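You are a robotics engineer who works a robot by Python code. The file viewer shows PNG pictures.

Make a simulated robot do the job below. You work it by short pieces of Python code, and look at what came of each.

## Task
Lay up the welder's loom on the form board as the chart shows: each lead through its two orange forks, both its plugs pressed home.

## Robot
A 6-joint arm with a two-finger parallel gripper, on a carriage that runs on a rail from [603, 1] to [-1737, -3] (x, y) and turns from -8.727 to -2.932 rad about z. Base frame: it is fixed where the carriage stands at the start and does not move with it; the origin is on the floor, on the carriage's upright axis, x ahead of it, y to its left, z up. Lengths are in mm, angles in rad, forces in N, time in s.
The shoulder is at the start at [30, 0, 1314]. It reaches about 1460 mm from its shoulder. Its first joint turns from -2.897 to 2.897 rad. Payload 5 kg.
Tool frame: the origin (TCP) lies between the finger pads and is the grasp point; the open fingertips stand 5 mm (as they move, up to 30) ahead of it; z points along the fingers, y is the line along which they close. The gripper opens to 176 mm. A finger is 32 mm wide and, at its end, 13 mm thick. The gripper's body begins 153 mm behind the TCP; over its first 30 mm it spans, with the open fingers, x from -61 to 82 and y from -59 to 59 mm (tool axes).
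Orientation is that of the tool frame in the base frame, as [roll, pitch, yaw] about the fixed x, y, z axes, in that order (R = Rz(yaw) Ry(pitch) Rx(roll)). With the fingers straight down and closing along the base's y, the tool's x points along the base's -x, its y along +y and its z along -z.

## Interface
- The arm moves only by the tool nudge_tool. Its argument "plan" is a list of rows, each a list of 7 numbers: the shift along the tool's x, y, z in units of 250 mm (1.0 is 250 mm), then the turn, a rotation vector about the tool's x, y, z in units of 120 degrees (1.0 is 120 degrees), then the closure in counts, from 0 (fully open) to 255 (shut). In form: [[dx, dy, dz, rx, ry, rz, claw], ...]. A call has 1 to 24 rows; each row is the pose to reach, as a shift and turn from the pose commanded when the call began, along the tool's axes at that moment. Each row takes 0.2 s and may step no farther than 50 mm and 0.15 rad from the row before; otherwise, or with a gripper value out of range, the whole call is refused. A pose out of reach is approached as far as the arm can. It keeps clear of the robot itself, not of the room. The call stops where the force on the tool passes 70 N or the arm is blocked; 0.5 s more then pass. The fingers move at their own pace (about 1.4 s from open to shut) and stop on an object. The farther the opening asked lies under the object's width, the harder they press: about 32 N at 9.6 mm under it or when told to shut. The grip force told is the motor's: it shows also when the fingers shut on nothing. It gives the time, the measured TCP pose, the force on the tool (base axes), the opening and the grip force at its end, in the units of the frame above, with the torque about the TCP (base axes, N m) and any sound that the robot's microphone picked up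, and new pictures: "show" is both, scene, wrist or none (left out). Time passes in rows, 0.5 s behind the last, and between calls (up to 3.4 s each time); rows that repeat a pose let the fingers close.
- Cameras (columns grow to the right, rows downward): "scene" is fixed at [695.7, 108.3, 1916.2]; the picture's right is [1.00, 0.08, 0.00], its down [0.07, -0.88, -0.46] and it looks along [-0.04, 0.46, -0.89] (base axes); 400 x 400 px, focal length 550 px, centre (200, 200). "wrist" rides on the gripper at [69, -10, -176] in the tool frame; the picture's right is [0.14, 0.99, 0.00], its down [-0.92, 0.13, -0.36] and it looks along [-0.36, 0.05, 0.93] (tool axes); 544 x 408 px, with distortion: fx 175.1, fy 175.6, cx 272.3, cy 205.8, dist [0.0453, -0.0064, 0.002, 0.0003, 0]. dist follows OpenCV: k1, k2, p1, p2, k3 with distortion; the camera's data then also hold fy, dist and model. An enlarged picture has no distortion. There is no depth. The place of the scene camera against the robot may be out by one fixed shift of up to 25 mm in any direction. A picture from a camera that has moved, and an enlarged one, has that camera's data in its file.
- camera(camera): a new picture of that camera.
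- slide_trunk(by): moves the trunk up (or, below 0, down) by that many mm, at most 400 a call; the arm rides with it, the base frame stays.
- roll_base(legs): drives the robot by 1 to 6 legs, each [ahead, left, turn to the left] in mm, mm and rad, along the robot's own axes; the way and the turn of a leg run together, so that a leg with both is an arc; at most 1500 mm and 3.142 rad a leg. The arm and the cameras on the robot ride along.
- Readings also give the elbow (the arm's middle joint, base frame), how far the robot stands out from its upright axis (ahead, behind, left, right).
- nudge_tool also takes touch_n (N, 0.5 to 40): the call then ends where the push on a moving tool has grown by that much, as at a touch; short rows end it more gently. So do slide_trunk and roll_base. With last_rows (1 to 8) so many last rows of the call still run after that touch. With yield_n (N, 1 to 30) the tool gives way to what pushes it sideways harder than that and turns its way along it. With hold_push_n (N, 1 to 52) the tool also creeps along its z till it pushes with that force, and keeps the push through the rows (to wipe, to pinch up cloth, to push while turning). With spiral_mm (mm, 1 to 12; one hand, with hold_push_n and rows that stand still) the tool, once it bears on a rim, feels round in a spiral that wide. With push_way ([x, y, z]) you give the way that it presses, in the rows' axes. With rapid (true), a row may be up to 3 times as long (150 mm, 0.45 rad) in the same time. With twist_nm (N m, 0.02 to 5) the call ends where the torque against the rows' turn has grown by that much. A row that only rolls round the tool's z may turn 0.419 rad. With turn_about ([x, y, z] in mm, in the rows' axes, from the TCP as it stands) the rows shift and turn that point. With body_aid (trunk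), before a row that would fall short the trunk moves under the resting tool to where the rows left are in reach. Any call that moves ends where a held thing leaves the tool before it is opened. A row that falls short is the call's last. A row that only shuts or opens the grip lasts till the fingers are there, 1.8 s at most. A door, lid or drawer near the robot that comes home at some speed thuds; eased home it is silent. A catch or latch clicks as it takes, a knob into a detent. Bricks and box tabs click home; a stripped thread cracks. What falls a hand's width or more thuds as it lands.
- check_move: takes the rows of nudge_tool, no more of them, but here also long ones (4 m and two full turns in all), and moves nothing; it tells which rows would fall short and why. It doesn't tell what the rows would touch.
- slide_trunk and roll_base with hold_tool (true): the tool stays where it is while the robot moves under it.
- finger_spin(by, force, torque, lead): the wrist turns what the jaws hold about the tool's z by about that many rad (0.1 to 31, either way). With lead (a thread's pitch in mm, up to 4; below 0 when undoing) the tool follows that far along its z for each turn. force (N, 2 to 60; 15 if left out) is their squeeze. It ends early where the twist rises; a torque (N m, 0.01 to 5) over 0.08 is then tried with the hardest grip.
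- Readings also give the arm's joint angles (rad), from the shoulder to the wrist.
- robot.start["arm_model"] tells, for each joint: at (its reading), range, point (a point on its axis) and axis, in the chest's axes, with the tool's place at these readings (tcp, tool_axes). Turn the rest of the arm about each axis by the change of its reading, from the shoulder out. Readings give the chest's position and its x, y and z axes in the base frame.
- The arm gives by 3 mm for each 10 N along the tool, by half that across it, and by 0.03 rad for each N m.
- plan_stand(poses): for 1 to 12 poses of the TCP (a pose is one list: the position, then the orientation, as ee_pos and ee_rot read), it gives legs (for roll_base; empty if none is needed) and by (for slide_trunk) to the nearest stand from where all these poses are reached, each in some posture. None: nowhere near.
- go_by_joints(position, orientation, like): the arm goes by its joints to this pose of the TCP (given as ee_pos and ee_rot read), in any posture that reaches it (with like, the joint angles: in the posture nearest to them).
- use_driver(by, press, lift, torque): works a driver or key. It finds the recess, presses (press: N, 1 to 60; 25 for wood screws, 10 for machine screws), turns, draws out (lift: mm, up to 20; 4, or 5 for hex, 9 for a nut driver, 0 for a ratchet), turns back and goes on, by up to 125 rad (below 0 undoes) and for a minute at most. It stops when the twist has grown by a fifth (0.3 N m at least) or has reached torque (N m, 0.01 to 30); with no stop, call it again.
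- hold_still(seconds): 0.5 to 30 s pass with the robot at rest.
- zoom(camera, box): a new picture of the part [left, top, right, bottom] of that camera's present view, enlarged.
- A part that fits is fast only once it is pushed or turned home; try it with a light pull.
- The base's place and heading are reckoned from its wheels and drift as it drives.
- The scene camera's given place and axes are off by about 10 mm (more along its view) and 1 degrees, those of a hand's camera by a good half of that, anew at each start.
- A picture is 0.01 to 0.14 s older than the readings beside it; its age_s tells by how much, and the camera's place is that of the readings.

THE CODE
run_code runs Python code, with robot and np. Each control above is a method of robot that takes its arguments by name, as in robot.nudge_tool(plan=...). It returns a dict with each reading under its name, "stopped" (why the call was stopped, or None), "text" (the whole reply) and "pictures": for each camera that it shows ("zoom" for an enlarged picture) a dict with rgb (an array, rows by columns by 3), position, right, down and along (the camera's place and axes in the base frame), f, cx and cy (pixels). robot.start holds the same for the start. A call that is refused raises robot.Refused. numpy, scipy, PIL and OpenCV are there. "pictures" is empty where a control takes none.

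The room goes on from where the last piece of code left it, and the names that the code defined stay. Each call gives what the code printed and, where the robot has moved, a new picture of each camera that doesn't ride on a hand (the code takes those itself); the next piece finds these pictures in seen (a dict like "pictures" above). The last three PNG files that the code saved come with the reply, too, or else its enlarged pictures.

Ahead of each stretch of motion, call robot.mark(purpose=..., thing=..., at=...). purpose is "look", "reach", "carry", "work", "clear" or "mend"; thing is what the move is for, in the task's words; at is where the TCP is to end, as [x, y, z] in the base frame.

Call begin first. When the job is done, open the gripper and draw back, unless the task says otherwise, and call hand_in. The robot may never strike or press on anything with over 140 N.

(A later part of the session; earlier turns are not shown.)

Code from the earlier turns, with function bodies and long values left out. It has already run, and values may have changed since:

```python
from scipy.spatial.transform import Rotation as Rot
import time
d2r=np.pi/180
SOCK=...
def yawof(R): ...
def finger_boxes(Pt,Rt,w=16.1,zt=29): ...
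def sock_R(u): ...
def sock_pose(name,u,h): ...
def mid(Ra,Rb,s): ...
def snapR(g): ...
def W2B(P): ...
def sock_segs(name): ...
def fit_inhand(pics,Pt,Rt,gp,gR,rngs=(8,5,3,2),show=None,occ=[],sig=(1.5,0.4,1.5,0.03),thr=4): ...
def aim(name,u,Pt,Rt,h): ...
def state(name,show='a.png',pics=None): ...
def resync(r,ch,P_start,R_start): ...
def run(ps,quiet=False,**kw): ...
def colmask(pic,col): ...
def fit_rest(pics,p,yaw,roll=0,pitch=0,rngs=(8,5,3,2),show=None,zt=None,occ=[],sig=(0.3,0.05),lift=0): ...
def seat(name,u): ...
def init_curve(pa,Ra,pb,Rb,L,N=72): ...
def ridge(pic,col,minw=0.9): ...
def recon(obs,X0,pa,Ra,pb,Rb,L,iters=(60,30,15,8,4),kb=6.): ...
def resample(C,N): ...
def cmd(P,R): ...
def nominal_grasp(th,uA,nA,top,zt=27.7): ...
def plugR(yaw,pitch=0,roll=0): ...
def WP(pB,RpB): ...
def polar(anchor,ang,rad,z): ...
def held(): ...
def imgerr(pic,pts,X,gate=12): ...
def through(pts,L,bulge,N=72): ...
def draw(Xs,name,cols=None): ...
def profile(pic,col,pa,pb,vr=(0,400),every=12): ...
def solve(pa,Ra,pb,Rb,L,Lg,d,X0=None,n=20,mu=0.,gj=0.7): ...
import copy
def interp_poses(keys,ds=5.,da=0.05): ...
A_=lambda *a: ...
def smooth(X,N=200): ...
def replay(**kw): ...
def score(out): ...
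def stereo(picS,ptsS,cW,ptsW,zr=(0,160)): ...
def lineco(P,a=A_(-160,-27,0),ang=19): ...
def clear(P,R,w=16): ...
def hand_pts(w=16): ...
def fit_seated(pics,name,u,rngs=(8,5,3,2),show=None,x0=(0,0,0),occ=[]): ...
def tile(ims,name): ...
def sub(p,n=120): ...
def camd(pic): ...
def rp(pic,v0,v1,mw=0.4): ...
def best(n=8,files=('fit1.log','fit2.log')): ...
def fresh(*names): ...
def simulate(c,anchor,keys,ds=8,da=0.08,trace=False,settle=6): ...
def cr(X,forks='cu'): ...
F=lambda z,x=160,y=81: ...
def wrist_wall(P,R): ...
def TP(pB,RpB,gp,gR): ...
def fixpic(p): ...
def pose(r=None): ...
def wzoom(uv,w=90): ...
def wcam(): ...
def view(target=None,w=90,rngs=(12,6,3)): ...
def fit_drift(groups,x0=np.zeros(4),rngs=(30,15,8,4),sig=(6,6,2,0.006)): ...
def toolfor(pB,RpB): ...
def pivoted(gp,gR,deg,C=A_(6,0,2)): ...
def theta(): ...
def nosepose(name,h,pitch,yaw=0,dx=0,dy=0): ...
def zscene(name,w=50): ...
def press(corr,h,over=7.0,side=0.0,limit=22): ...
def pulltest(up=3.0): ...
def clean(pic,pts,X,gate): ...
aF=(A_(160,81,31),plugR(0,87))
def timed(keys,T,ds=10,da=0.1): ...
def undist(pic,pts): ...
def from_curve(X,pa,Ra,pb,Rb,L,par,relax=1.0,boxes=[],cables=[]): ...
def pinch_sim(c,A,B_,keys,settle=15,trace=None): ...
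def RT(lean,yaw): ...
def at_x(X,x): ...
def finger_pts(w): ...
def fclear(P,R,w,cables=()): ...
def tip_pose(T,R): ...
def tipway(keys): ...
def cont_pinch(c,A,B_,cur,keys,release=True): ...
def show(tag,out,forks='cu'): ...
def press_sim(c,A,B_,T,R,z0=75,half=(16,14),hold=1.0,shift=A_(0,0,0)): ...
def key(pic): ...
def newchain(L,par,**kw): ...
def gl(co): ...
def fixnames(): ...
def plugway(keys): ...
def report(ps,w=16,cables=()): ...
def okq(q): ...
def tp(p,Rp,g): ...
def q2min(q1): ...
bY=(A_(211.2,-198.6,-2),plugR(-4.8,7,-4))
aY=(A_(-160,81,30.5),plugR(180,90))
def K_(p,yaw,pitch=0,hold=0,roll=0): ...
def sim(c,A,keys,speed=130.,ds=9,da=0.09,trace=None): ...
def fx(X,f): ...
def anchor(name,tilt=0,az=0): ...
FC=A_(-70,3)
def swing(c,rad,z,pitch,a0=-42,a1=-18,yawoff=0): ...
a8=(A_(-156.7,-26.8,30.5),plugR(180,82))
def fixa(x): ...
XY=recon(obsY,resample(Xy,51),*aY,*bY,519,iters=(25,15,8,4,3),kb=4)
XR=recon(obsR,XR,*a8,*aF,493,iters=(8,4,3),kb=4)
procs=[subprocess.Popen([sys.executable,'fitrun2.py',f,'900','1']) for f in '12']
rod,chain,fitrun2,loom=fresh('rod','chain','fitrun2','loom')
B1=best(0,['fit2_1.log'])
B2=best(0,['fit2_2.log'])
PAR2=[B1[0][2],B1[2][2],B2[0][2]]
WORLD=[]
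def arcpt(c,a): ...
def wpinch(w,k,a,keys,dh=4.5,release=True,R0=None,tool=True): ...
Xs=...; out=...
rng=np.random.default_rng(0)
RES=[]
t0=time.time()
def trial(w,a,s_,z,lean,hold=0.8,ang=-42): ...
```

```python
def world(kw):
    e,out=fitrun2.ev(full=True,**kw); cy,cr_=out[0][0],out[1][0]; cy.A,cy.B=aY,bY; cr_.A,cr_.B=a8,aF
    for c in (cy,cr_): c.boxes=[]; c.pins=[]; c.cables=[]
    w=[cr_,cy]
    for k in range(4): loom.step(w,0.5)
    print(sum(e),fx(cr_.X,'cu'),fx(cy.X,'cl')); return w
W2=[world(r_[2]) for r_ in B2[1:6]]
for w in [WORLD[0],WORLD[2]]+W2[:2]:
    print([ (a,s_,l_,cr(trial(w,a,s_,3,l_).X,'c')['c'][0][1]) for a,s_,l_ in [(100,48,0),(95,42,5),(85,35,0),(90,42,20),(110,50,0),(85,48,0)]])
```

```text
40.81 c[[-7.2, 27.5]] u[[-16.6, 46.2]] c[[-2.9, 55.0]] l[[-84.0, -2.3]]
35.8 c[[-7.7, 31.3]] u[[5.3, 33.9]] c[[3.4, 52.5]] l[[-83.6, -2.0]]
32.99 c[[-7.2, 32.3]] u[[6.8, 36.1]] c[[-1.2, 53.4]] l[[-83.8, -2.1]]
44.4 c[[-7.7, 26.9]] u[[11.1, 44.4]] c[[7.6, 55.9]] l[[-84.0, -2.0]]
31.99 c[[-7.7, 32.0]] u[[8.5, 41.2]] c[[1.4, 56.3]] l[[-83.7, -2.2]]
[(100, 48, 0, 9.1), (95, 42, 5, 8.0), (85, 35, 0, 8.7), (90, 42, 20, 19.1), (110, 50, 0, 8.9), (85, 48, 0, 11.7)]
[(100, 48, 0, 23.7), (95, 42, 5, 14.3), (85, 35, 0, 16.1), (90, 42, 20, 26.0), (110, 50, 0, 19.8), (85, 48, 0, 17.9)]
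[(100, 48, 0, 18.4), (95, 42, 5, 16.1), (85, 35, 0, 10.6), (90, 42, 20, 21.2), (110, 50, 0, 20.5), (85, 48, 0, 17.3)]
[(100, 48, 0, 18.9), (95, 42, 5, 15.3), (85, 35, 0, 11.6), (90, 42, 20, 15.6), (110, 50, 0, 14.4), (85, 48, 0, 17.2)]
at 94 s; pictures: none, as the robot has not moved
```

```python
ENS=[WORLD[0],WORLD[1],W2[1]]
Tp=polar(SOCK['RELAY'],-43,42,3); t0=time.time()
E1=[wpinch(w,1,90,[(Tp,RT(0,-43),1.4),(Tp,RT(0,-43),0.8)]) for w in ENS]
for w in E1: print('held',fx(w[1].held,'c'),'red',fx(w[0].held,'cu'),'| after',fx(w[1].X,'c'),'red',fx(w[0].X,'cu'))
def wsim(w,k,keys,speed=130.,ds=9,da=0.09,only=False):
    w=copy.deepcopy([w[k]] if only else w); c=w[0] if only else w[k]; prev=c.B; c.tr=[]; c.at=[]
    for p,R,hold in keys:
        d=np.linalg.norm(p-prev[0]); ip=interp_poses([prev,(p,R)],ds,da); dur=max(d/speed,Rot.from_matrix(R@prev[1].T).magnitude()/0.6,0.05)
        for q,r_ in ip: c.B=(q,r_); loom.step(w,dur/len(ip),16); c.tr.append(c.X.copy())
        for _ in range(3 if hold else 0): loom.step(w,hold/3)
        prev=(p,R); c.at.append(([o_.X.copy() for o_ in w],np.linalg.norm(c.fend)))
    return w
print(time.time()-t0); Xs=[E1[0][0].X]
for rad,z,pitch in [(340,120,0),(320,160,0),(300,190,0),(290,200,-20),(260,220,0),(250,200,20),(220,220,20),(200,200,40),(330,170,-20)]:
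    ks=[K_(polar(FC,-35,(rad+350)/2,z*0.55),-20,pitch/2),K_(polar(FC,-34,rad,z),-30,pitch),K_(polar(FC,-26,rad,z),-24,pitch),K_(polar(FC,-18,rad,z),-18,pitch)]
    w=wsim(E1[0],1,ks,only=True); c=w[0]; print(rad,z,pitch,[fx(X[0],'cl') for X,F in c.at[1:]],'max c %.0f'%max(cr(X,'c')['c'][0][1] for X in c.tr)); Xs.append(c.X)
draw(Xs,'a.png'); print(time.time()-t0)
```

```text
held c[[3.1, 13.5]] red c[[-7.4, 14.4]] u[[4.9, 27.5]] | after c[[6.7, 23.8]] red c[[-8.3, 21.7]] u[[4.9, 27.5]]
held c[[3.8, 13.4]] red c[[-7.9, 15.1]] u[[6.8, 37.1]] | after c[[5.6, 22.9]] red c[[-8.2, 20.1]] u[[7.1, 37.8]]
held c[[4.3, 12.4]] red c[[-7.4, 15.1]] u[[38.9, 62.1]] | after c[[5.7, 23.3]] red c[[-7.4, 20.7]] u[[41.9, 56.3]]
7.309531927108765
340 120 0 ['c[[6.4, 18.9]] l[[-32.7, 20.9]]', 'c[[6.5, 19.2]] l[[-21.5, 20.5]]', 'c[[5.2, 26.8]] l[[-20.1, 24.8]]'] max c 27
320 160 0 ['c[[6.6, 18.5]] l[[-34.7, 38.2]]', 'c[[6.8, 18.8]] l[[-21.3, 35.4]]', 'c[[5.3, 25.4]] l[[-20.9, 39.7]]'] max c 25
300 190 0 ['c[[6.6, 18.8]] l[[-37.0, 55.8]]', 'c[[7.1, 19.0]] l[[-17.3, 46.8]]', 'c[[7.3, 19.1]] l[[-1.6, 42.1]]'] max c 24
290 200 -20 ['c[[7.0, 17.4]] l[[-34.8, 46.0]]', 'c[[7.0, 17.5]] l[[-20.3, 40.8]]', 'c[[6.7, 18.8]] l[[-15.9, 45.5]]'] max c 24
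260 220 0 ['c[[5.7, 13.4]] l[[-42.9, 89.5]]', 'c[[5.9, 13.5]] l[[-23.3, 70.1]]', 'c[[6.0, 13.6]] l[[-7.4, 59.8]]'] max c 24
250 200 20 ['c[[4.6, 7.7]] l[[-50.7, 124.5]]', 'c[[3.6, 6.9]] l[[-32.9, 93.7]]', 'c[[4.9, 7.1]] l[[-16.3, 72.0]]'] max c 23
220 220 20 ['c[[4.4, 6.4]] l[[-42.6, 190.0]]', 'c[[3.4, 5.7]] l[[-25.7, 166.2]]', 'c[[4.2, 5.6]] l[[-12.5, 137.7]]'] max c 23
200 200 40 ['c[[3.9, 6.2]] l[[-41.4, 209.4]]', 'c[[2.7, 5.4]] l[[-24.0, 201.6]]', 'c[[1.0, 4.8]] l[[-9.1, 191.6]]'] max c 23
330 170 -20 ['c[[5.2, 29.4]] l[[-32.0, 45.2]]', 'c[[5.4, 29.6]] l[[-16.9, 43.1]]', 'c[[5.8, 29.8]] l[[3.8, 38.9]]'] max c 30
17.45088481903076
at 94 s; pictures: a.png
```

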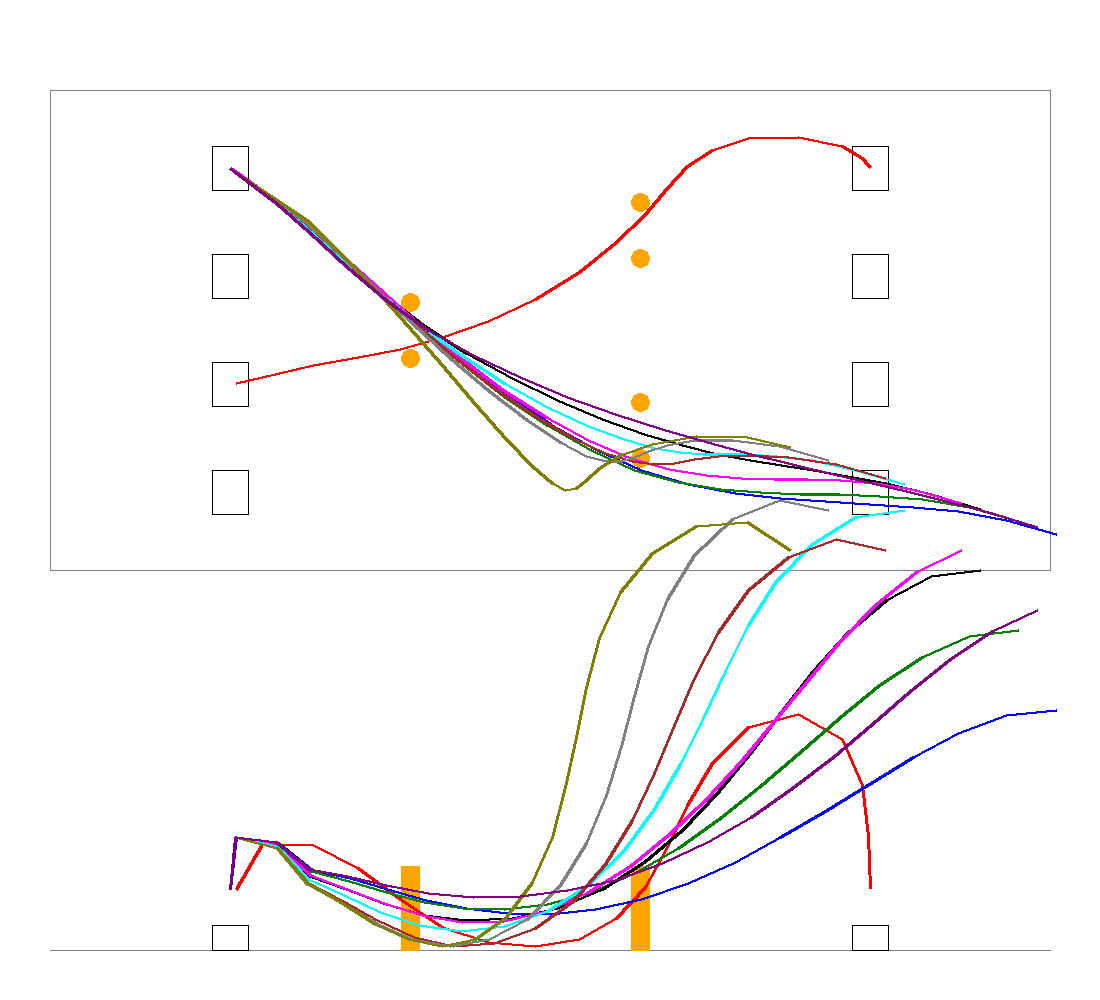

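```python
def tail(y,pit=71):
    return [K_((132,y,45),0,pit,1.0),K_((132,y,33.5),0,pit),K_((146,y,33.5),0,86,1.0),K_((150,y,50),0,88),K_((160,y,47),0,88,1.5),K_((160,y,30.5),0,88,3)]
up=[K_(polar(FC,-35,305,115),-20,0),K_(polar(FC,-32,268,205),-28,5),K_(polar(FC,-16,268,205),-16,5)]
U=[wsim(w,1,up,only=True) for w in E1]
for w in U: print([fx(X[0],'cl') for X,F in w[0].at])
Xs=[E1[0][0].X,U[0][0].X]
cands={'a':[K_(polar(FC,-18,325,110),-18,5),K_(polar(FC,-16,345,45),-12,15),K_((230,-55,50),0,50),K_((175,-32,55),0,68)],
       'b':[K_(polar(FC,-18,325,110),-18,5),K_(polar(FC,-14,320,90),-10,35),K_((185,-45,75),0,62)],
       'c':[K_(polar(FC,-18,300,130),-16,25),K_((190,-50,100),0,60)],
       'd':[K_(polar(FC,-18,325,110),-18,5),K_(polar(FC,-12,350,30),0,0),K_((235,-35,30),0,20),K_((180,-27,45),0,45)],
       'e':[K_(polar(FC,-18,325,110),-18,5),K_((245,-50,60),0,70),K_((185,-30,55),0,80)]}
for n_,ks in cands.items():
    out=[wsim(w,0,ks+tail(-27)) for w in U]
    print(n_,[fx(X[0],'l') for X,F in out[0][0].at]); print('    final',[fx(w[0].X,'cl') for w in out]); Xs.append(out[0][0].X)
draw(Xs,'a.png')
```

```text
['c[[6.6, 22.7]] l[[-91.0, 19.7]]', 'c[[5.4, 11.6]] l[[-39.7, 73.6]]', 'c[[5.7, 11.6]] l[[-4.8, 49.8]]']
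['c[[4.7, 14.7]] l[[-97.5, 27.5]]', 'c[[4.9, 9.1]] l[[-39.4, 74.5]]', 'c[[5.3, 9.2]] l[[-4.5, 51.2]]']
['c[[5.9, 22.6]] l[[-68.4, 6.0]]', 'c[[5.4, 13.5]] l[[-37.9, 56.1]]', 'c[[5.8, 13.2]] l[[-9.0, 43.2]]']
a ['l[[-7.0, 3.0]]', 'l[[-7.1, 1.9]]', 'l[[-7.2, 4.4]]', 'l[[-7.5, 6.3]]', 'l[[-7.2, 6.5]]', 'l[[-7.2, 6.6]]', 'l[[-7.4, 7.0]]', 'l[[-7.4, 8.9]]', 'l[[-7.5, 11.4]]', 'l[[-7.6, 11.8]]']
    final ['c[[5.0, 13.8]] l[[-7.6, 11.8]]', 'c[[5.3, 12.3]] l[[-7.6, 13.6]]', 'c[[4.2, 18.3]] l[[-6.5, 10.6]]']
b ['l[[-7.0, 3.0]]', 'l[[-7.1, 6.6]]', 'l[[-7.4, 7.9]]', 'l[[-7.1, 8.2]]', 'l[[-7.2, 8.2]]', 'l[[-7.3, 8.4]]', 'l[[-7.3, 9.2]]', 'l[[-7.5, 12.4]]', 'l[[-7.6, 12.8]]']
    final ['c[[5.2, 14.0]] l[[-7.6, 12.8]]', 'c[[5.3, 12.5]] l[[-7.7, 14.5]]', 'c[[5.1, 19.0]] l[[-6.5, 9.1]]']
c ['l[[-7.9, 17.2]]', 'l[[-7.3, 16.4]]', 'l[[-5.5, 16.0]]', 'l[[-5.7, 16.0]]', 'l[[-6.6, 16.5]]', 'l[[-6.7, 16.5]]', 'l[[-7.1, 16.9]]', 'l[[-7.2, 17.2]]']
    final ['c[[5.7, 13.7]] l[[-7.2, 17.2]]', 'c[[5.4, 12.5]] l[[-7.5, 16.6]]', 'c[[4.1, 18.5]] l[[-6.5, 10.1]]']
d ['l[[-7.0, 3.0]]', 'l[[-7.1, 2.0]]', 'l[[-7.7, 1.9]]', 'l[[-7.6, 2.0]]', 'l[[-7.5, 2.1]]', 'l[[-7.4, 2.2]]', 'l[[-7.4, 4.6]]', 'l[[-7.3, 6.5]]', 'l[[-7.4, 8.8]]', 'l[[-7.4, 9.1]]']
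    final ['c[[5.4, 13.6]] l[[-7.4, 9.1]]', 'c[[5.2, 11.8]] l[[-7.6, 10.7]]', 'c[[6.2, 18.9]] l[[-6.0, 12.3]]']
e ['l[[-7.0, 3.0]]', 'l[[-1.0, 20.8]]', 'l[[-7.1, 20.9]]', 'l[[-4.6, 19.7]]', 'l[[-4.8, 19.8]]', 'l[[-5.7, 20.3]]', 'l[[-5.8, 20.3]]', 'l[[-6.2, 20.6]]', 'l[[-6.4, 20.9]]']
    final ['c[[5.9, 14.1]] l[[-6.4, 20.9]]', 'c[[5.6, 12.7]] l[[-6.6, 21.1]]', 'c[[3.7, 17.6]] l[[-6.6, 13.1]]']
at 94 s; pictures: a.png
```

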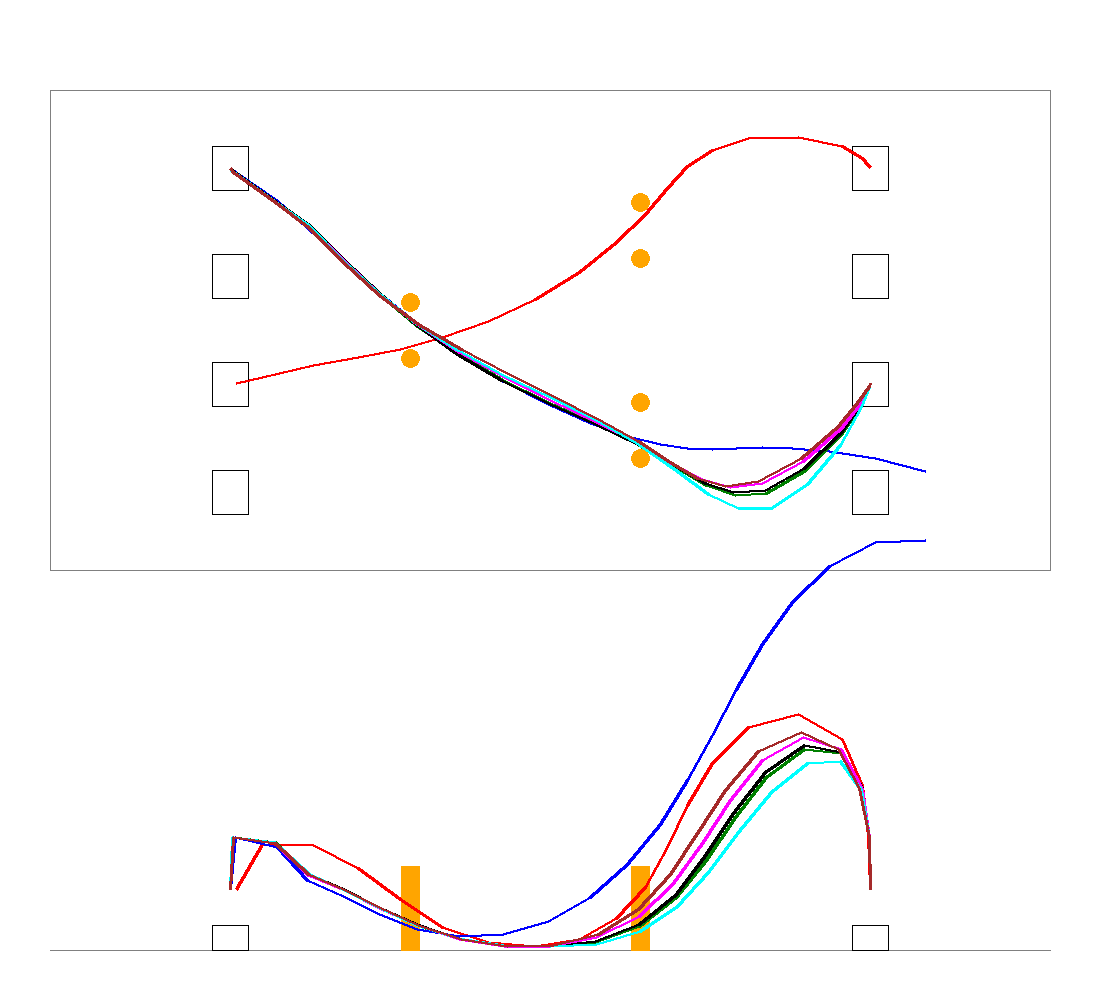

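```python
ENSP=[PAR2[0],PAR2[1],B2[2][2]]
t0=time.time()
E2=[wsim(w,1,up+cands['b']+tail(-27)) for w in E1]
for w in E2: print('red',fx(w[0].X,'cu'),'yellow',fx(w[1].X,'cl'))
print(time.time()-t0)
def wcarry(w,kw,L0,keys,T=3.6):
    w=copy.deepcopy(w); c=fitrun2.make(L0,**kw); c.A=keys[0]; c.B=None
    for k in range(3): loom.step([c],1.)
    w.append(c); ip=interp_poses(keys,8,0.08)
    for A in ip: c.A=A; loom.step(w,T/len(ip),16)
    for k in range(8): c.A=(keys[-1][0]-[0,0,2.125*(k+1)],keys[-1][1]); loom.step(w,0.6)
    return w
BK=[(A_(-285,-224.6,-6),plugR(176.5)),(A_(-282,-220,24),plugR(177,4)),(A_(-250,-150,80),plugR(179,45)),(A_(-200,-50,100),plugR(180,80)),(A_(-164,19,75),plugR(180,89)),(A_(-160,27,47.5),plugR(180,90))]
E3=[wcarry(w,kw,493,BK) for w,kw in zip(E2[:2],ENSP)]
for w in E3: print('red',fx(w[0].X,'cu'),'yellow',fx(w[1].X,'cl'),'black',fx(w[2].X,'cl'),w[2].X[-1],arcpt(w[2],90))
print(time.time()-t0); draw([c.X for c in E3[0]],'a.png',['red','gold','black','blue'])
```

```text
red c[[-8.1, 21.8]] u[[5.1, 29.6]] yellow c[[4.2, 25.2]] l[[-62.2, 43.5]]
red c[[-8.0, 19.7]] u[[9.9, 42.7]] yellow c[[4.5, 23.0]] l[[-61.9, 44.3]]
red c[[-7.3, 23.1]] u[[50.3, 57.2]] yellow c[[-2.7, 27.9]] l[[-63.4, 26.3]]
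24.177722215652466
red c[[-8.3, 22.8]] u[[5.5, 30.9]] yellow c[[1.4, 26.5]] l[[-63.2, 44.6]] black c[[-32.8, 64.9]] l[[-107.0, -8.5]] [ 159.99 -273.56  -10.01] (array([-110.5 ,   -2.91,   79.72]), np.float64(2.9109750310249067), np.float64(-33.81413397039611))
red c[[-8.3, 20.6]] u[[10.0, 43.1]] yellow c[[1.2, 24.4]] l[[-63.0, 45.6]] black c[[-34.1, 62.0]] l[[-109.0, -8.7]] [ 160.06 -278.22  -10.01] (array([-109.4 ,   -4.14,   77.17]), np.float64(4.364098781733675), np.float64(-34.56104721452413))
38.86670541763306
at 94 s; pictures: a.png
```

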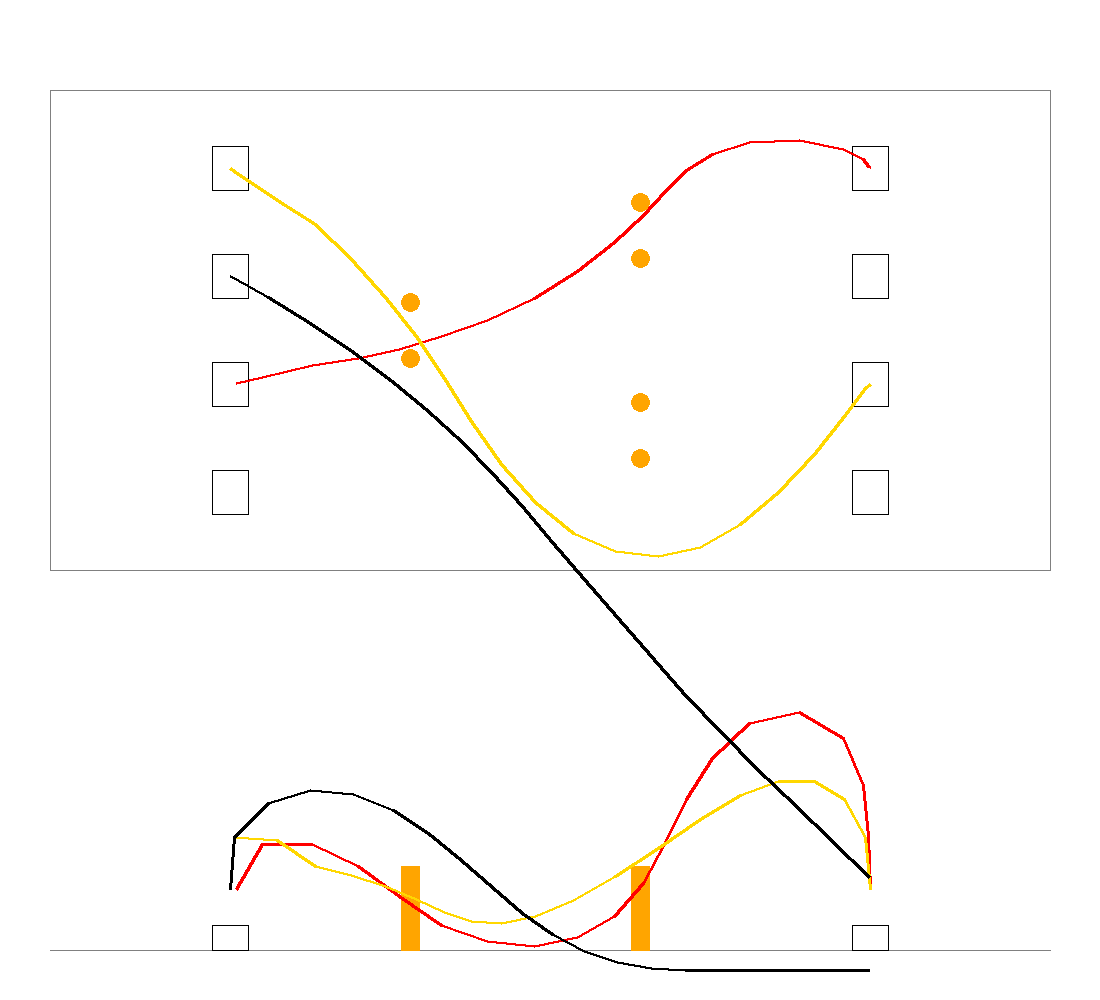

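```python
t0=time.time()
for rad,z,pit,a1 in [(268,205,5,-16),(268,205,5,-8),(250,215,10,-10),(280,215,0,-10),(290,205,0,-12)]:
    up=[K_(polar(FC,-35,305,115),-20,0),K_(polar(FC,-30,rad,z),-28,pit),K_(polar(FC,a1,rad,z),a1,pit)]
    U=[wsim(w,1,up) for w in E1[::2]]
    print(rad,z,pit,a1,[[fx(X[1],'cl') for X,F in w[1].at[1:]] for w in U])
print(time.time()-t0)
```

```text
268 205 5 -16 [['c[[6.1, 23.1]] l[[-38.7, 60.7]]', 'c[[6.2, 22.8]] l[[-12.2, 46.2]]'], ['c[[5.5, 25.7]] l[[-33.5, 44.9]]', 'c[[5.4, 25.5]] l[[-19.3, 44.8]]']]
268 205 5 -8 [['c[[6.1, 23.1]] l[[-38.7, 60.7]]', 'c[[6.5, 22.7]] l[[-0.3, 43.8]]'], ['c[[5.5, 25.7]] l[[-33.5, 44.9]]', 'c[[5.6, 25.3]] l[[1.4, 34.7]]']]
250 215 10 -10 [['c[[6.2, 22.9]] l[[-43.4, 89.4]]', 'c[[6.3, 22.1]] l[[-9.1, 59.0]]'], ['c[[5.6, 25.6]] l[[-36.6, 59.4]]', 'c[[5.4, 25.1]] l[[-4.9, 43.4]]']]
280 215 0 -10 [['c[[6.1, 23.7]] l[[-30.3, 67.0]]', 'c[[6.6, 23.7]] l[[6.5, 53.1]]'], ['c[[5.3, 26.1]] l[[-29.8, 55.7]]', 'c[[5.8, 26.4]] l[[6.5, 44.3]]']]
290 205 0 -12 [['c[[6.1, 23.9]] l[[-29.0, 59.4]]', 'c[[6.6, 24.0]] l[[5.0, 48.2]]'], ['c[[5.3, 26.2]] l[[-28.6, 49.7]]', 'c[[5.7, 26.5]] l[[4.6, 40.5]]']]
35.04415249824524
at 94 s; pictures: none, as the robot has not moved
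```

```python
t0=time.time()
up=[K_(polar(FC,-35,310,120),-20,0),K_(polar(FC,-30,278,222),-28,0),K_(polar(FC,-13,278,222),-13,0)]
U=[wsim(w,1,up) for w in E1]; print([fx(w[1].X,'cl') for w in U])
cands={'b':[K_(polar(FC,-14,325,120),-14,5),K_(polar(FC,-10,320,90),-5,35),K_((185,-30,75),0,62)],
       'r':[K_(polar(FC,-14,325,120),-14,5),K_((250,-20,80),10,25),K_((205,15,65),25,50),K_((160,-10,60),10,66)]}
OUT={}
for n_,ks in cands.items():
    OUT[n_]=[wsim(w,1,ks+tail(-27)) for w in U]
    print(n_,[fx(X[1],'l') for X,F in OUT[n_][0][1].at]); print('    final',[fx(w[1].X,'cl')+' red '+fx(w[0].X,'cu') for w in OUT[n_]])
print(time.time()-t0)
draw([OUT['b'][0][0].X]+[w[1].X for n_ in cands for w in OUT[n_]],'a.png',['red','blue','blue','cyan','black','black','gray'])
```

```text
['c[[6.6, 24.0]] l[[3.1, 60.6]]', 'c[[6.9, 22.6]] l[[3.3, 60.5]]', 'c[[5.6, 26.6]] l[[2.4, 51.0]]']
b ['l[[-1.3, 4.8]]', 'l[[-5.8, 6.5]]', 'l[[-6.8, 6.6]]', 'l[[-6.0, 6.7]]', 'l[[-6.0, 6.7]]', 'l[[-6.1, 6.8]]', 'l[[-6.1, 7.5]]', 'l[[-6.3, 9.4]]', 'l[[-6.4, 9.5]]']
    final ['c[[7.2, 24.2]] l[[-6.4, 9.5]] red c[[-7.9, 23.9]] u[[5.1, 28.3]]', 'c[[7.1, 22.6]] l[[-6.7, 12.8]] red c[[-7.9, 22.1]] u[[7.1, 37.5]]', 'c[[6.0, 28.2]] l[[-6.3, 6.2]] red c[[-6.3, 25.6]] u[[53.6, 55.3]]']
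r ['l[[-1.3, 4.8]]', 'l[[-5.6, 4.3]]', 'l[[-7.1, 4.6]]', 'l[[-6.8, 4.7]]', 'l[[-6.0, 4.8]]', 'l[[-6.0, 4.8]]', 'l[[-6.0, 5.4]]', 'l[[-6.1, 7.0]]', 'l[[-6.2, 8.3]]', 'l[[-6.3, 8.5]]']
    final ['c[[7.1, 24.3]] l[[-6.3, 8.5]] red c[[-7.9, 24.0]] u[[5.1, 28.3]]', 'c[[7.1, 22.7]] l[[-6.6, 11.5]] red c[[-7.9, 22.2]] u[[7.1, 37.4]]', 'c[[5.9, 28.7]] l[[-6.3, 6.0]] red c[[-6.2, 26.1]] u[[54.8, 54.5]]']
40.378618240356445
at 94 s; pictures: a.png
```

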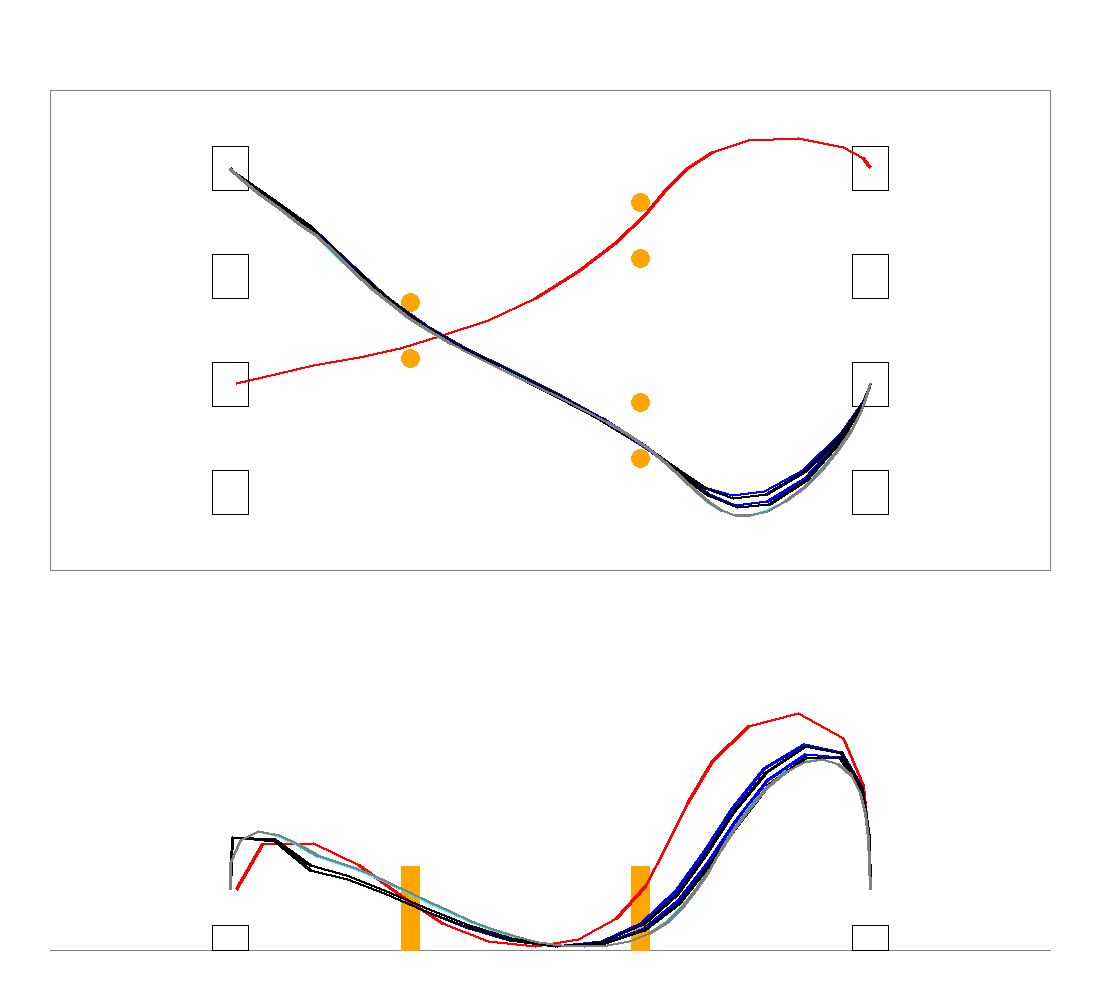

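```python
t0=time.time()
E2=OUT['b']
E3=[wcarry(w,kw,493,BK) for w,kw in zip(E2[::2],ENSP[::2])]
D_=SOCK['DRIVER']; Tb=polar(D_,-12,42,3)
E4=[wpinch(w,2,90,[(polar(D_,-12,55,72),RT(0,-10),0.7),(Tb,RT(0,-10),1.4),(Tb,RT(0,-10),0.8)]) for w in E3]
for w in E4: print('held',[fx(c.held,'c') for c in w],'| after',[fx(c.X,'cu' if i==0 else 'cl') for i,c in enumerate(w)],w[2].X[-1])
print(time.time()-t0); draw([c.X for c in E4[0]]+[E4[0][2].held],'a.png',['red','gold','black','gray'])
```

```text
held ['c[[-7.6, 13.9]]', 'c[[7.1, 20.6]]', 'c[[2.3, 11.3]]'] | after ['c[[-8.3, 20.3]] u[[6.5, 35.1]]', 'c[[7.1, 20.9]] l[[-6.5, 11.5]]', 'c[[-0.6, 27.7]] l[[-61.6, 2.3]]'] [ 154.59 -281.15  -10.  ]
held ['c[[-5.3, 11.4]]', 'c[[6.2, 20.4]]', 'c[[1.0, 12.2]]'] | after ['c[[-5.4, 22.6]] u[[65.3, 58.4]]', 'c[[6.7, 25.4]] l[[-6.1, 10.2]]', 'c[[-1.7, 27.4]] l[[-86.6, -0.5]]'] [ 136.74 -295.08  -10.01]
34.59299063682556
at 94 s; pictures: a.png
```

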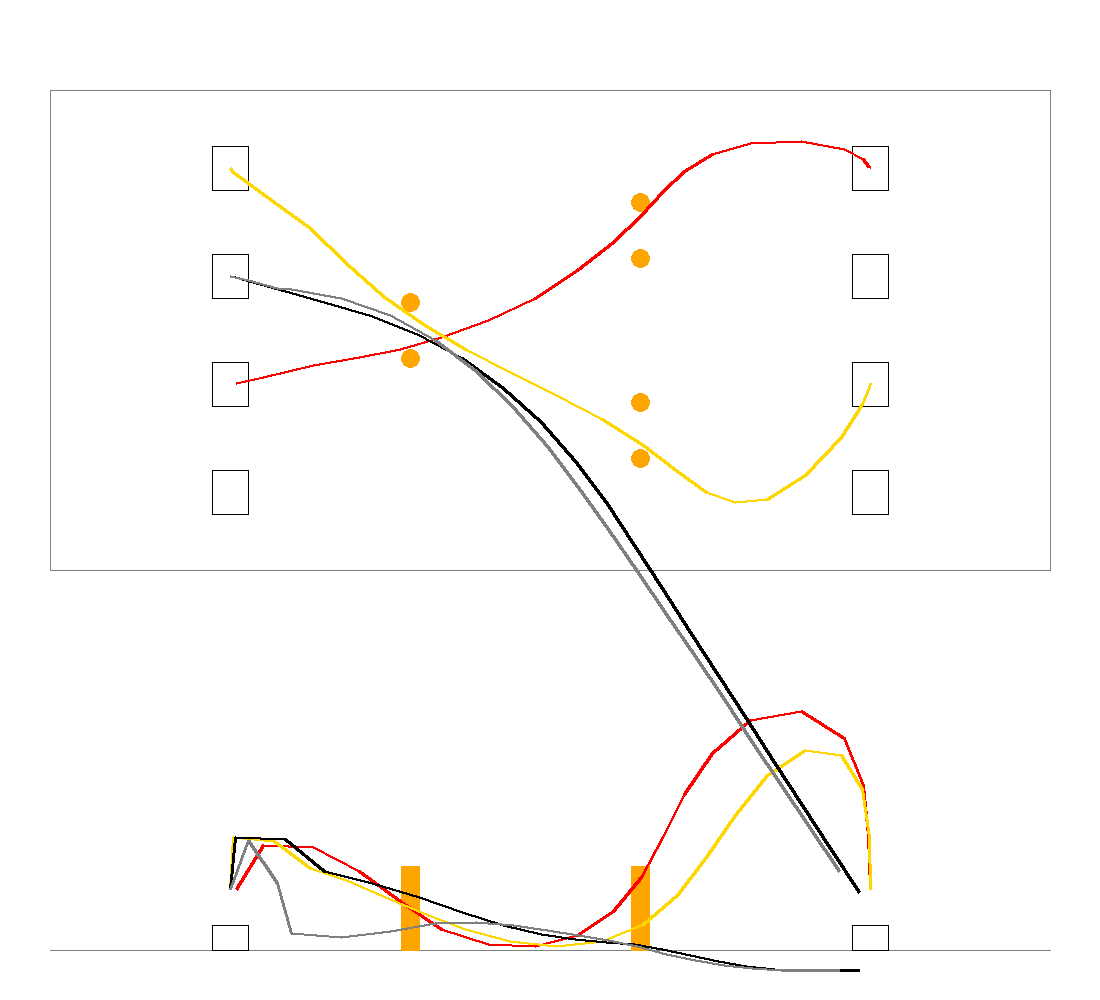

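```python
t0=time.time()
for w in E4: w[2].B=(w[2].X[-1].copy(),w[2].R[-1].copy())
upB=[K_(polar(FC,-45,305,120),-35,0),K_(polar(FC,-32,278,222),-28,0),K_(polar(FC,-14,278,222),-14,0)]
UB=[wsim(w,2,upB) for w in E4]; print([fx(w[2].X,'cl') for w in UB])
dn=[K_(polar(FC,-20,315,140),-20,5),K_(polar(FC,-24,325,90),-15,30),K_((185,-95,75),0,62)]
E5=[wsim(w,2,dn+tail(-81)) for w in UB]
for w in E5: print([fx(X[2],'l') for X,F in w[2].at]); print([fx(c.X,'cu' if i==0 else 'cl') for i,c in enumerate(w)])
print(time.time()-t0); draw([c.X for c in E5[0]]+[E5[1][1].X,E5[1][2].X],'a.png',['red','gold','black','orange','gray'])
```

```text
['c[[1.5, 28.8]] l[[20.6, 49.9]]', 'c[[-0.6, 30.0]] l[[15.7, 44.4]]']
['l[[21.1, 8.8]]', 'l[[24.1, 7.3]]', 'l[[37.9, 14.9]]', 'l[[87.3, 56.8]]', 'l[[79.7, 69.4]]', 'l[[82.4, 53.2]]', 'l[[86.1, 44.2]]', 'l[[81.7, 40.6]]', 'l[[81.4, 38.3]]']
['c[[-8.2, 21.4]] u[[7.8, 37.5]]', 'c[[7.0, 20.9]] l[[-6.3, 8.4]]', 'c[[8.0, 25.4]] l[[81.4, 38.3]]']
['l[[21.1, 5.0]]', 'l[[21.7, 3.4]]', 'l[[22.1, 3.4]]', 'l[[24.2, 4.5]]', 'l[[24.2, 4.6]]', 'l[[24.2, 9.3]]', 'l[[24.2, 10.8]]', 'l[[23.8, 13.3]]', 'l[[23.6, 14.3]]']
['c[[-2.2, 20.7]] u[[68.0, 57.9]]', 'c[[6.5, 24.2]] l[[-6.2, 13.0]]', 'c[[8.0, 28.7]] l[[23.6, 14.3]]']
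30.942562103271484
at 94 s; pictures: a.png
```

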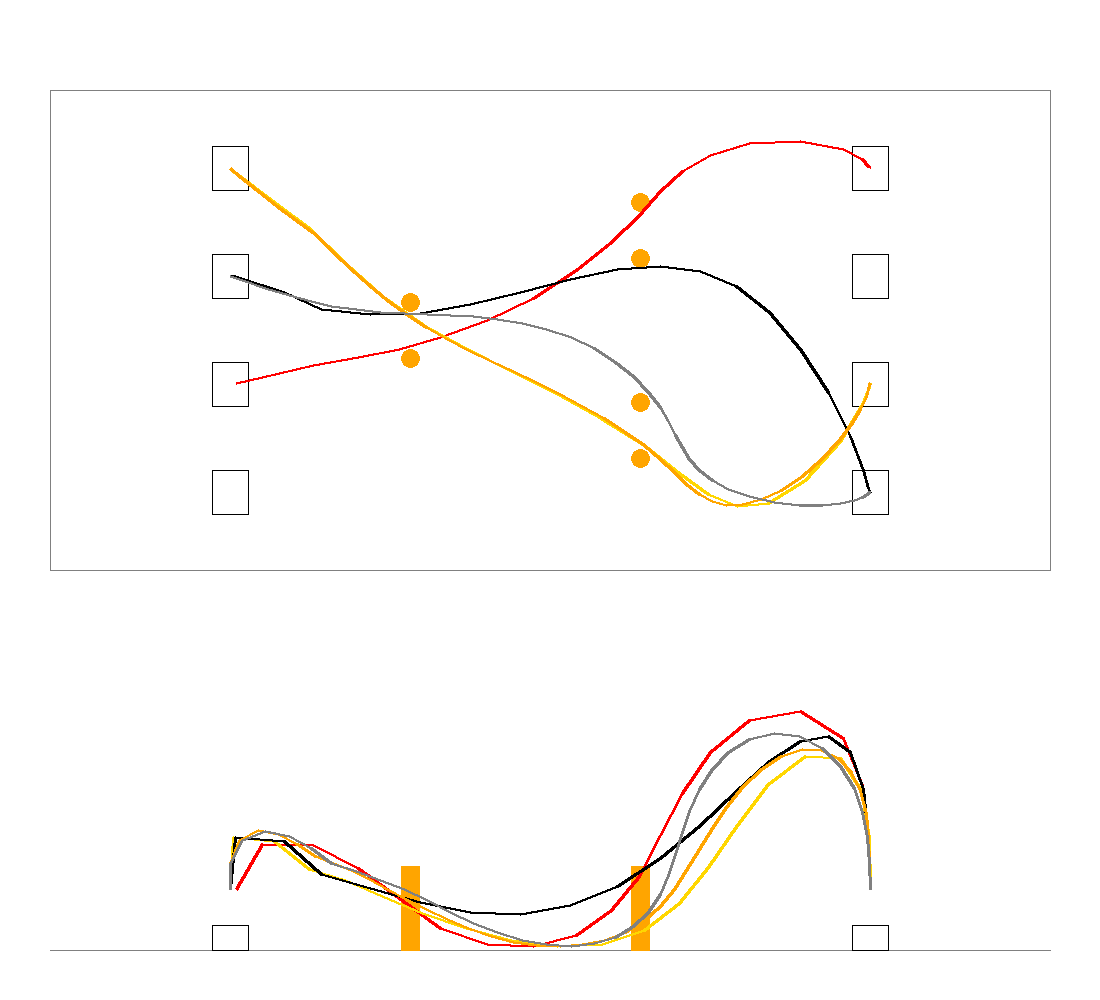

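```python
t0=time.time()
upB=[K_(polar(FC,-45,305,120),-35,0),K_(polar(FC,-34,278,222),-28,0),K_(polar(FC,-25,278,222),-25,0)]
UB=[wsim(w,2,upB) for w in E4]; print([fx(w[2].X,'cl') for w in UB])
dn=[K_(polar(FC,-29,315,130),-28,5),K_(polar(FC,-30,325,80),-22,30),K_((185,-110,70),0,62)]
E5=[wsim(w,2,dn+tail(-81)) for w in UB]
for w in E5: print([fx(X[2],'l') for X,F in w[2].at]); print([fx(c.X,'cu' if i==0 else 'cl') for i,c in enumerate(w)])
print(time.time()-t0); draw([c.X for c in E5[0]]+[E5[1][1].X,E5[1][2].X],'a.png',['red','gold','black','orange','gray'])
```

```text
['c[[-2.3, 28.4]] l[[-0.2, 54.9]]', 'c[[-4.6, 29.6]] l[[-5.2, 48.3]]']
['l[[3.3, 6.1]]', 'l[[3.6, 6.9]]', 'l[[-3.8, 15.3]]', 'l[[-1.2, 14.1]]', 'l[[-1.6, 14.3]]', 'l[[-3.8, 15.8]]', 'l[[-4.1, 16.2]]', 'l[[-5.5, 21.0]]', 'l[[-5.6, 21.5]]']
['c[[-8.1, 20.6]] u[[7.8, 37.7]]', 'c[[7.1, 20.5]] l[[-6.6, 12.9]]', 'c[[5.3, 25.0]] l[[-5.6, 21.5]]']
['l[[1.5, 3.8]]', 'l[[1.3, 5.2]]', 'l[[-0.8, 9.0]]', 'l[[-0.7, 12.6]]', 'l[[-0.8, 12.7]]', 'l[[-2.3, 13.9]]', 'l[[-2.5, 14.2]]', 'l[[-3.3, 15.7]]', 'l[[-3.5, 16.2]]']
['c[[-1.9, 20.9]] u[[67.9, 57.7]]', 'c[[6.8, 24.8]] l[[-6.2, 12.5]]', 'c[[1.7, 27.8]] l[[-3.5, 16.2]]']
26.92415189743042
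at 94 s; pictures: a.png
```

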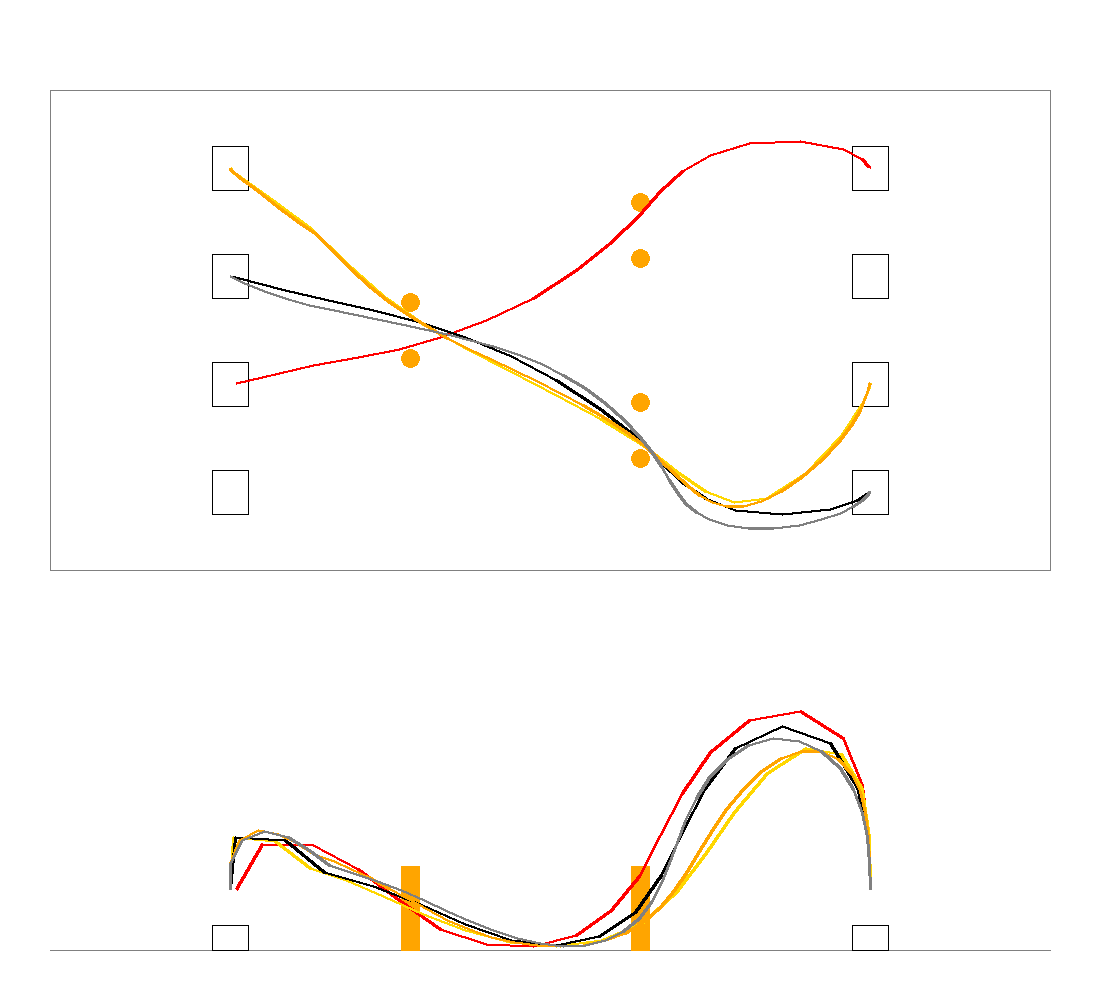

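```python
t0=time.time(); SU=SOCK['SUPPLY']
for a in (50,60,70,80,90): print(a,arcpt(XR,a),arcpt(ENS[0][0],a)[0])
Xs=[XR]
for a,s_,z,lean in [(60,32,3,20),(70,32,3,0),(70,32,3,20),(70,40,3,0),(70,40,3,15),(78,34,3,0),(78,42,3,0),(78,34,10,10),(90,40,3,0)]:
    T=polar(SU,12,s_+3,z+16*np.sin(lean*d2r)); out=[wpinch([w[0]],0,a,[(T,RT(lean,12),1.4),(T,RT(lean,12),0.8)]) for w in ENS]
    print(a,s_,z,lean,'held',fx(out[0][0].held,'cu'),'| after',[fx(w[0].X,'cu') for w in out]); Xs.append(out[0][0].X)
draw(Xs,'a.png'); print(time.time()-t0)
```

```text
50 (array([-120.11,  -18.32,   51.53]), np.float64(6.98018809261645), np.float64(12.756597792841724)) [-122.6   -18.27   55.87]
60 (array([-110.51,  -16.3 ,   49.59]), np.float64(14.121616494496665), np.float64(11.276152753187427)) [-112.99  -16.26   54.05]
70 (array([-101.1 ,  -14.61,   46.7 ]), np.float64(20.10105270942971), np.float64(11.017139575657499)) [-103.68  -14.53   50.87]
80 (array([-92.12, -12.74,  42.71]), np.float64(24.898585707062704), np.float64(11.781315414155822)) [-94.75 -12.92  46.66]
90 (array([-83.35, -10.89,  38.28]), np.float64(27.97222658738723), np.float64(11.96436978266073)) [-86.19 -11.22  41.78]
60 32 3 20 held c[[-7.6, 1.6]] u[[38.3, 69.1]] | after ['c[[0.1, 14.8]] u[[57.0, 45.7]]', 'c[[-0.3, 14.2]] u[[53.0, 48.0]]', 'c[[6.6, 12.1]] u[[91.4, 52.3]]']
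70 32 3 0 held c[[-3.1, 6.6]] u[[27.3, 53.6]] | after ['c[[6.8, 9.9]] u[[66.7, 50.0]]', 'c[[3.6, 10.5]] u[[60.8, 50.6]]', 'c[[6.1, 10.2]] u[[90.4, 50.9]]']
70 32 3 20 held c[[-4.8, 1.8]] u[[36.4, 69.4]] | after ['c[[1.7, 11.1]] u[[56.3, 50.3]]', 'c[[0.0, 11.8]] u[[49.8, 51.2]]', 'c[[6.1, 12.3]] u[[87.1, 53.6]]']
70 40 3 0 held c[[-6.1, 4.7]] u[[5.5, 27.1]] | after ['c[[-7.2, 13.9]] u[[4.4, 25.0]]', 'c[[5.5, 12.8]] u[[62.2, 49.1]]', 'c[[6.5, 13.3]] u[[92.7, 49.6]]']
70 40 3 15 held c[[-6.6, 2.2]] u[[5.2, 29.1]] | after ['c[[-8.5, 13.9]] u[[4.7, 32.0]]', 'c[[-0.8, 14.5]] u[[49.5, 47.9]]', 'c[[6.7, 15.9]] u[[89.7, 50.1]]']
78 34 3 0 held c[[1.4, 9.1]] u[[42.7, 78.7]] | after ['c[[7.0, 7.2]] u[[62.6, 54.6]]', 'c[[7.5, 6.2]] u[[59.0, 57.9]]', 'c[[6.7, 9.4]] u[[87.6, 52.5]]']
78 42 3 0 held c[[-4.2, 5.4]] u[[31.0, 56.5]] | after ['c[[5.8, 10.3]] u[[62.4, 52.1]]', 'c[[5.9, 9.3]] u[[60.0, 55.1]]', 'c[[6.2, 14.2]] u[[89.8, 49.7]]']
78 34 10 10 held c[[1.8, 8.6]] u[[48.1, 65.1]] | after ['c[[7.3, 7.8]] u[[62.0, 54.5]]', 'c[[7.5, 7.4]] u[[58.3, 56.1]]', 'c[[6.1, 13.7]] u[[84.5, 51.6]]']
90 40 3 0 held c[[-1.9, 1.9]] u[[34.9, 64.0]] | after ['c[[7.3, 7.8]] u[[62.0, 54.0]]', 'c[[7.3, 7.2]] u[[58.4, 55.7]]', 'c[[6.4, 11.4]] u[[83.8, 52.4]]']
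11.367905855178833
at 94 s; pictures: a.png
```

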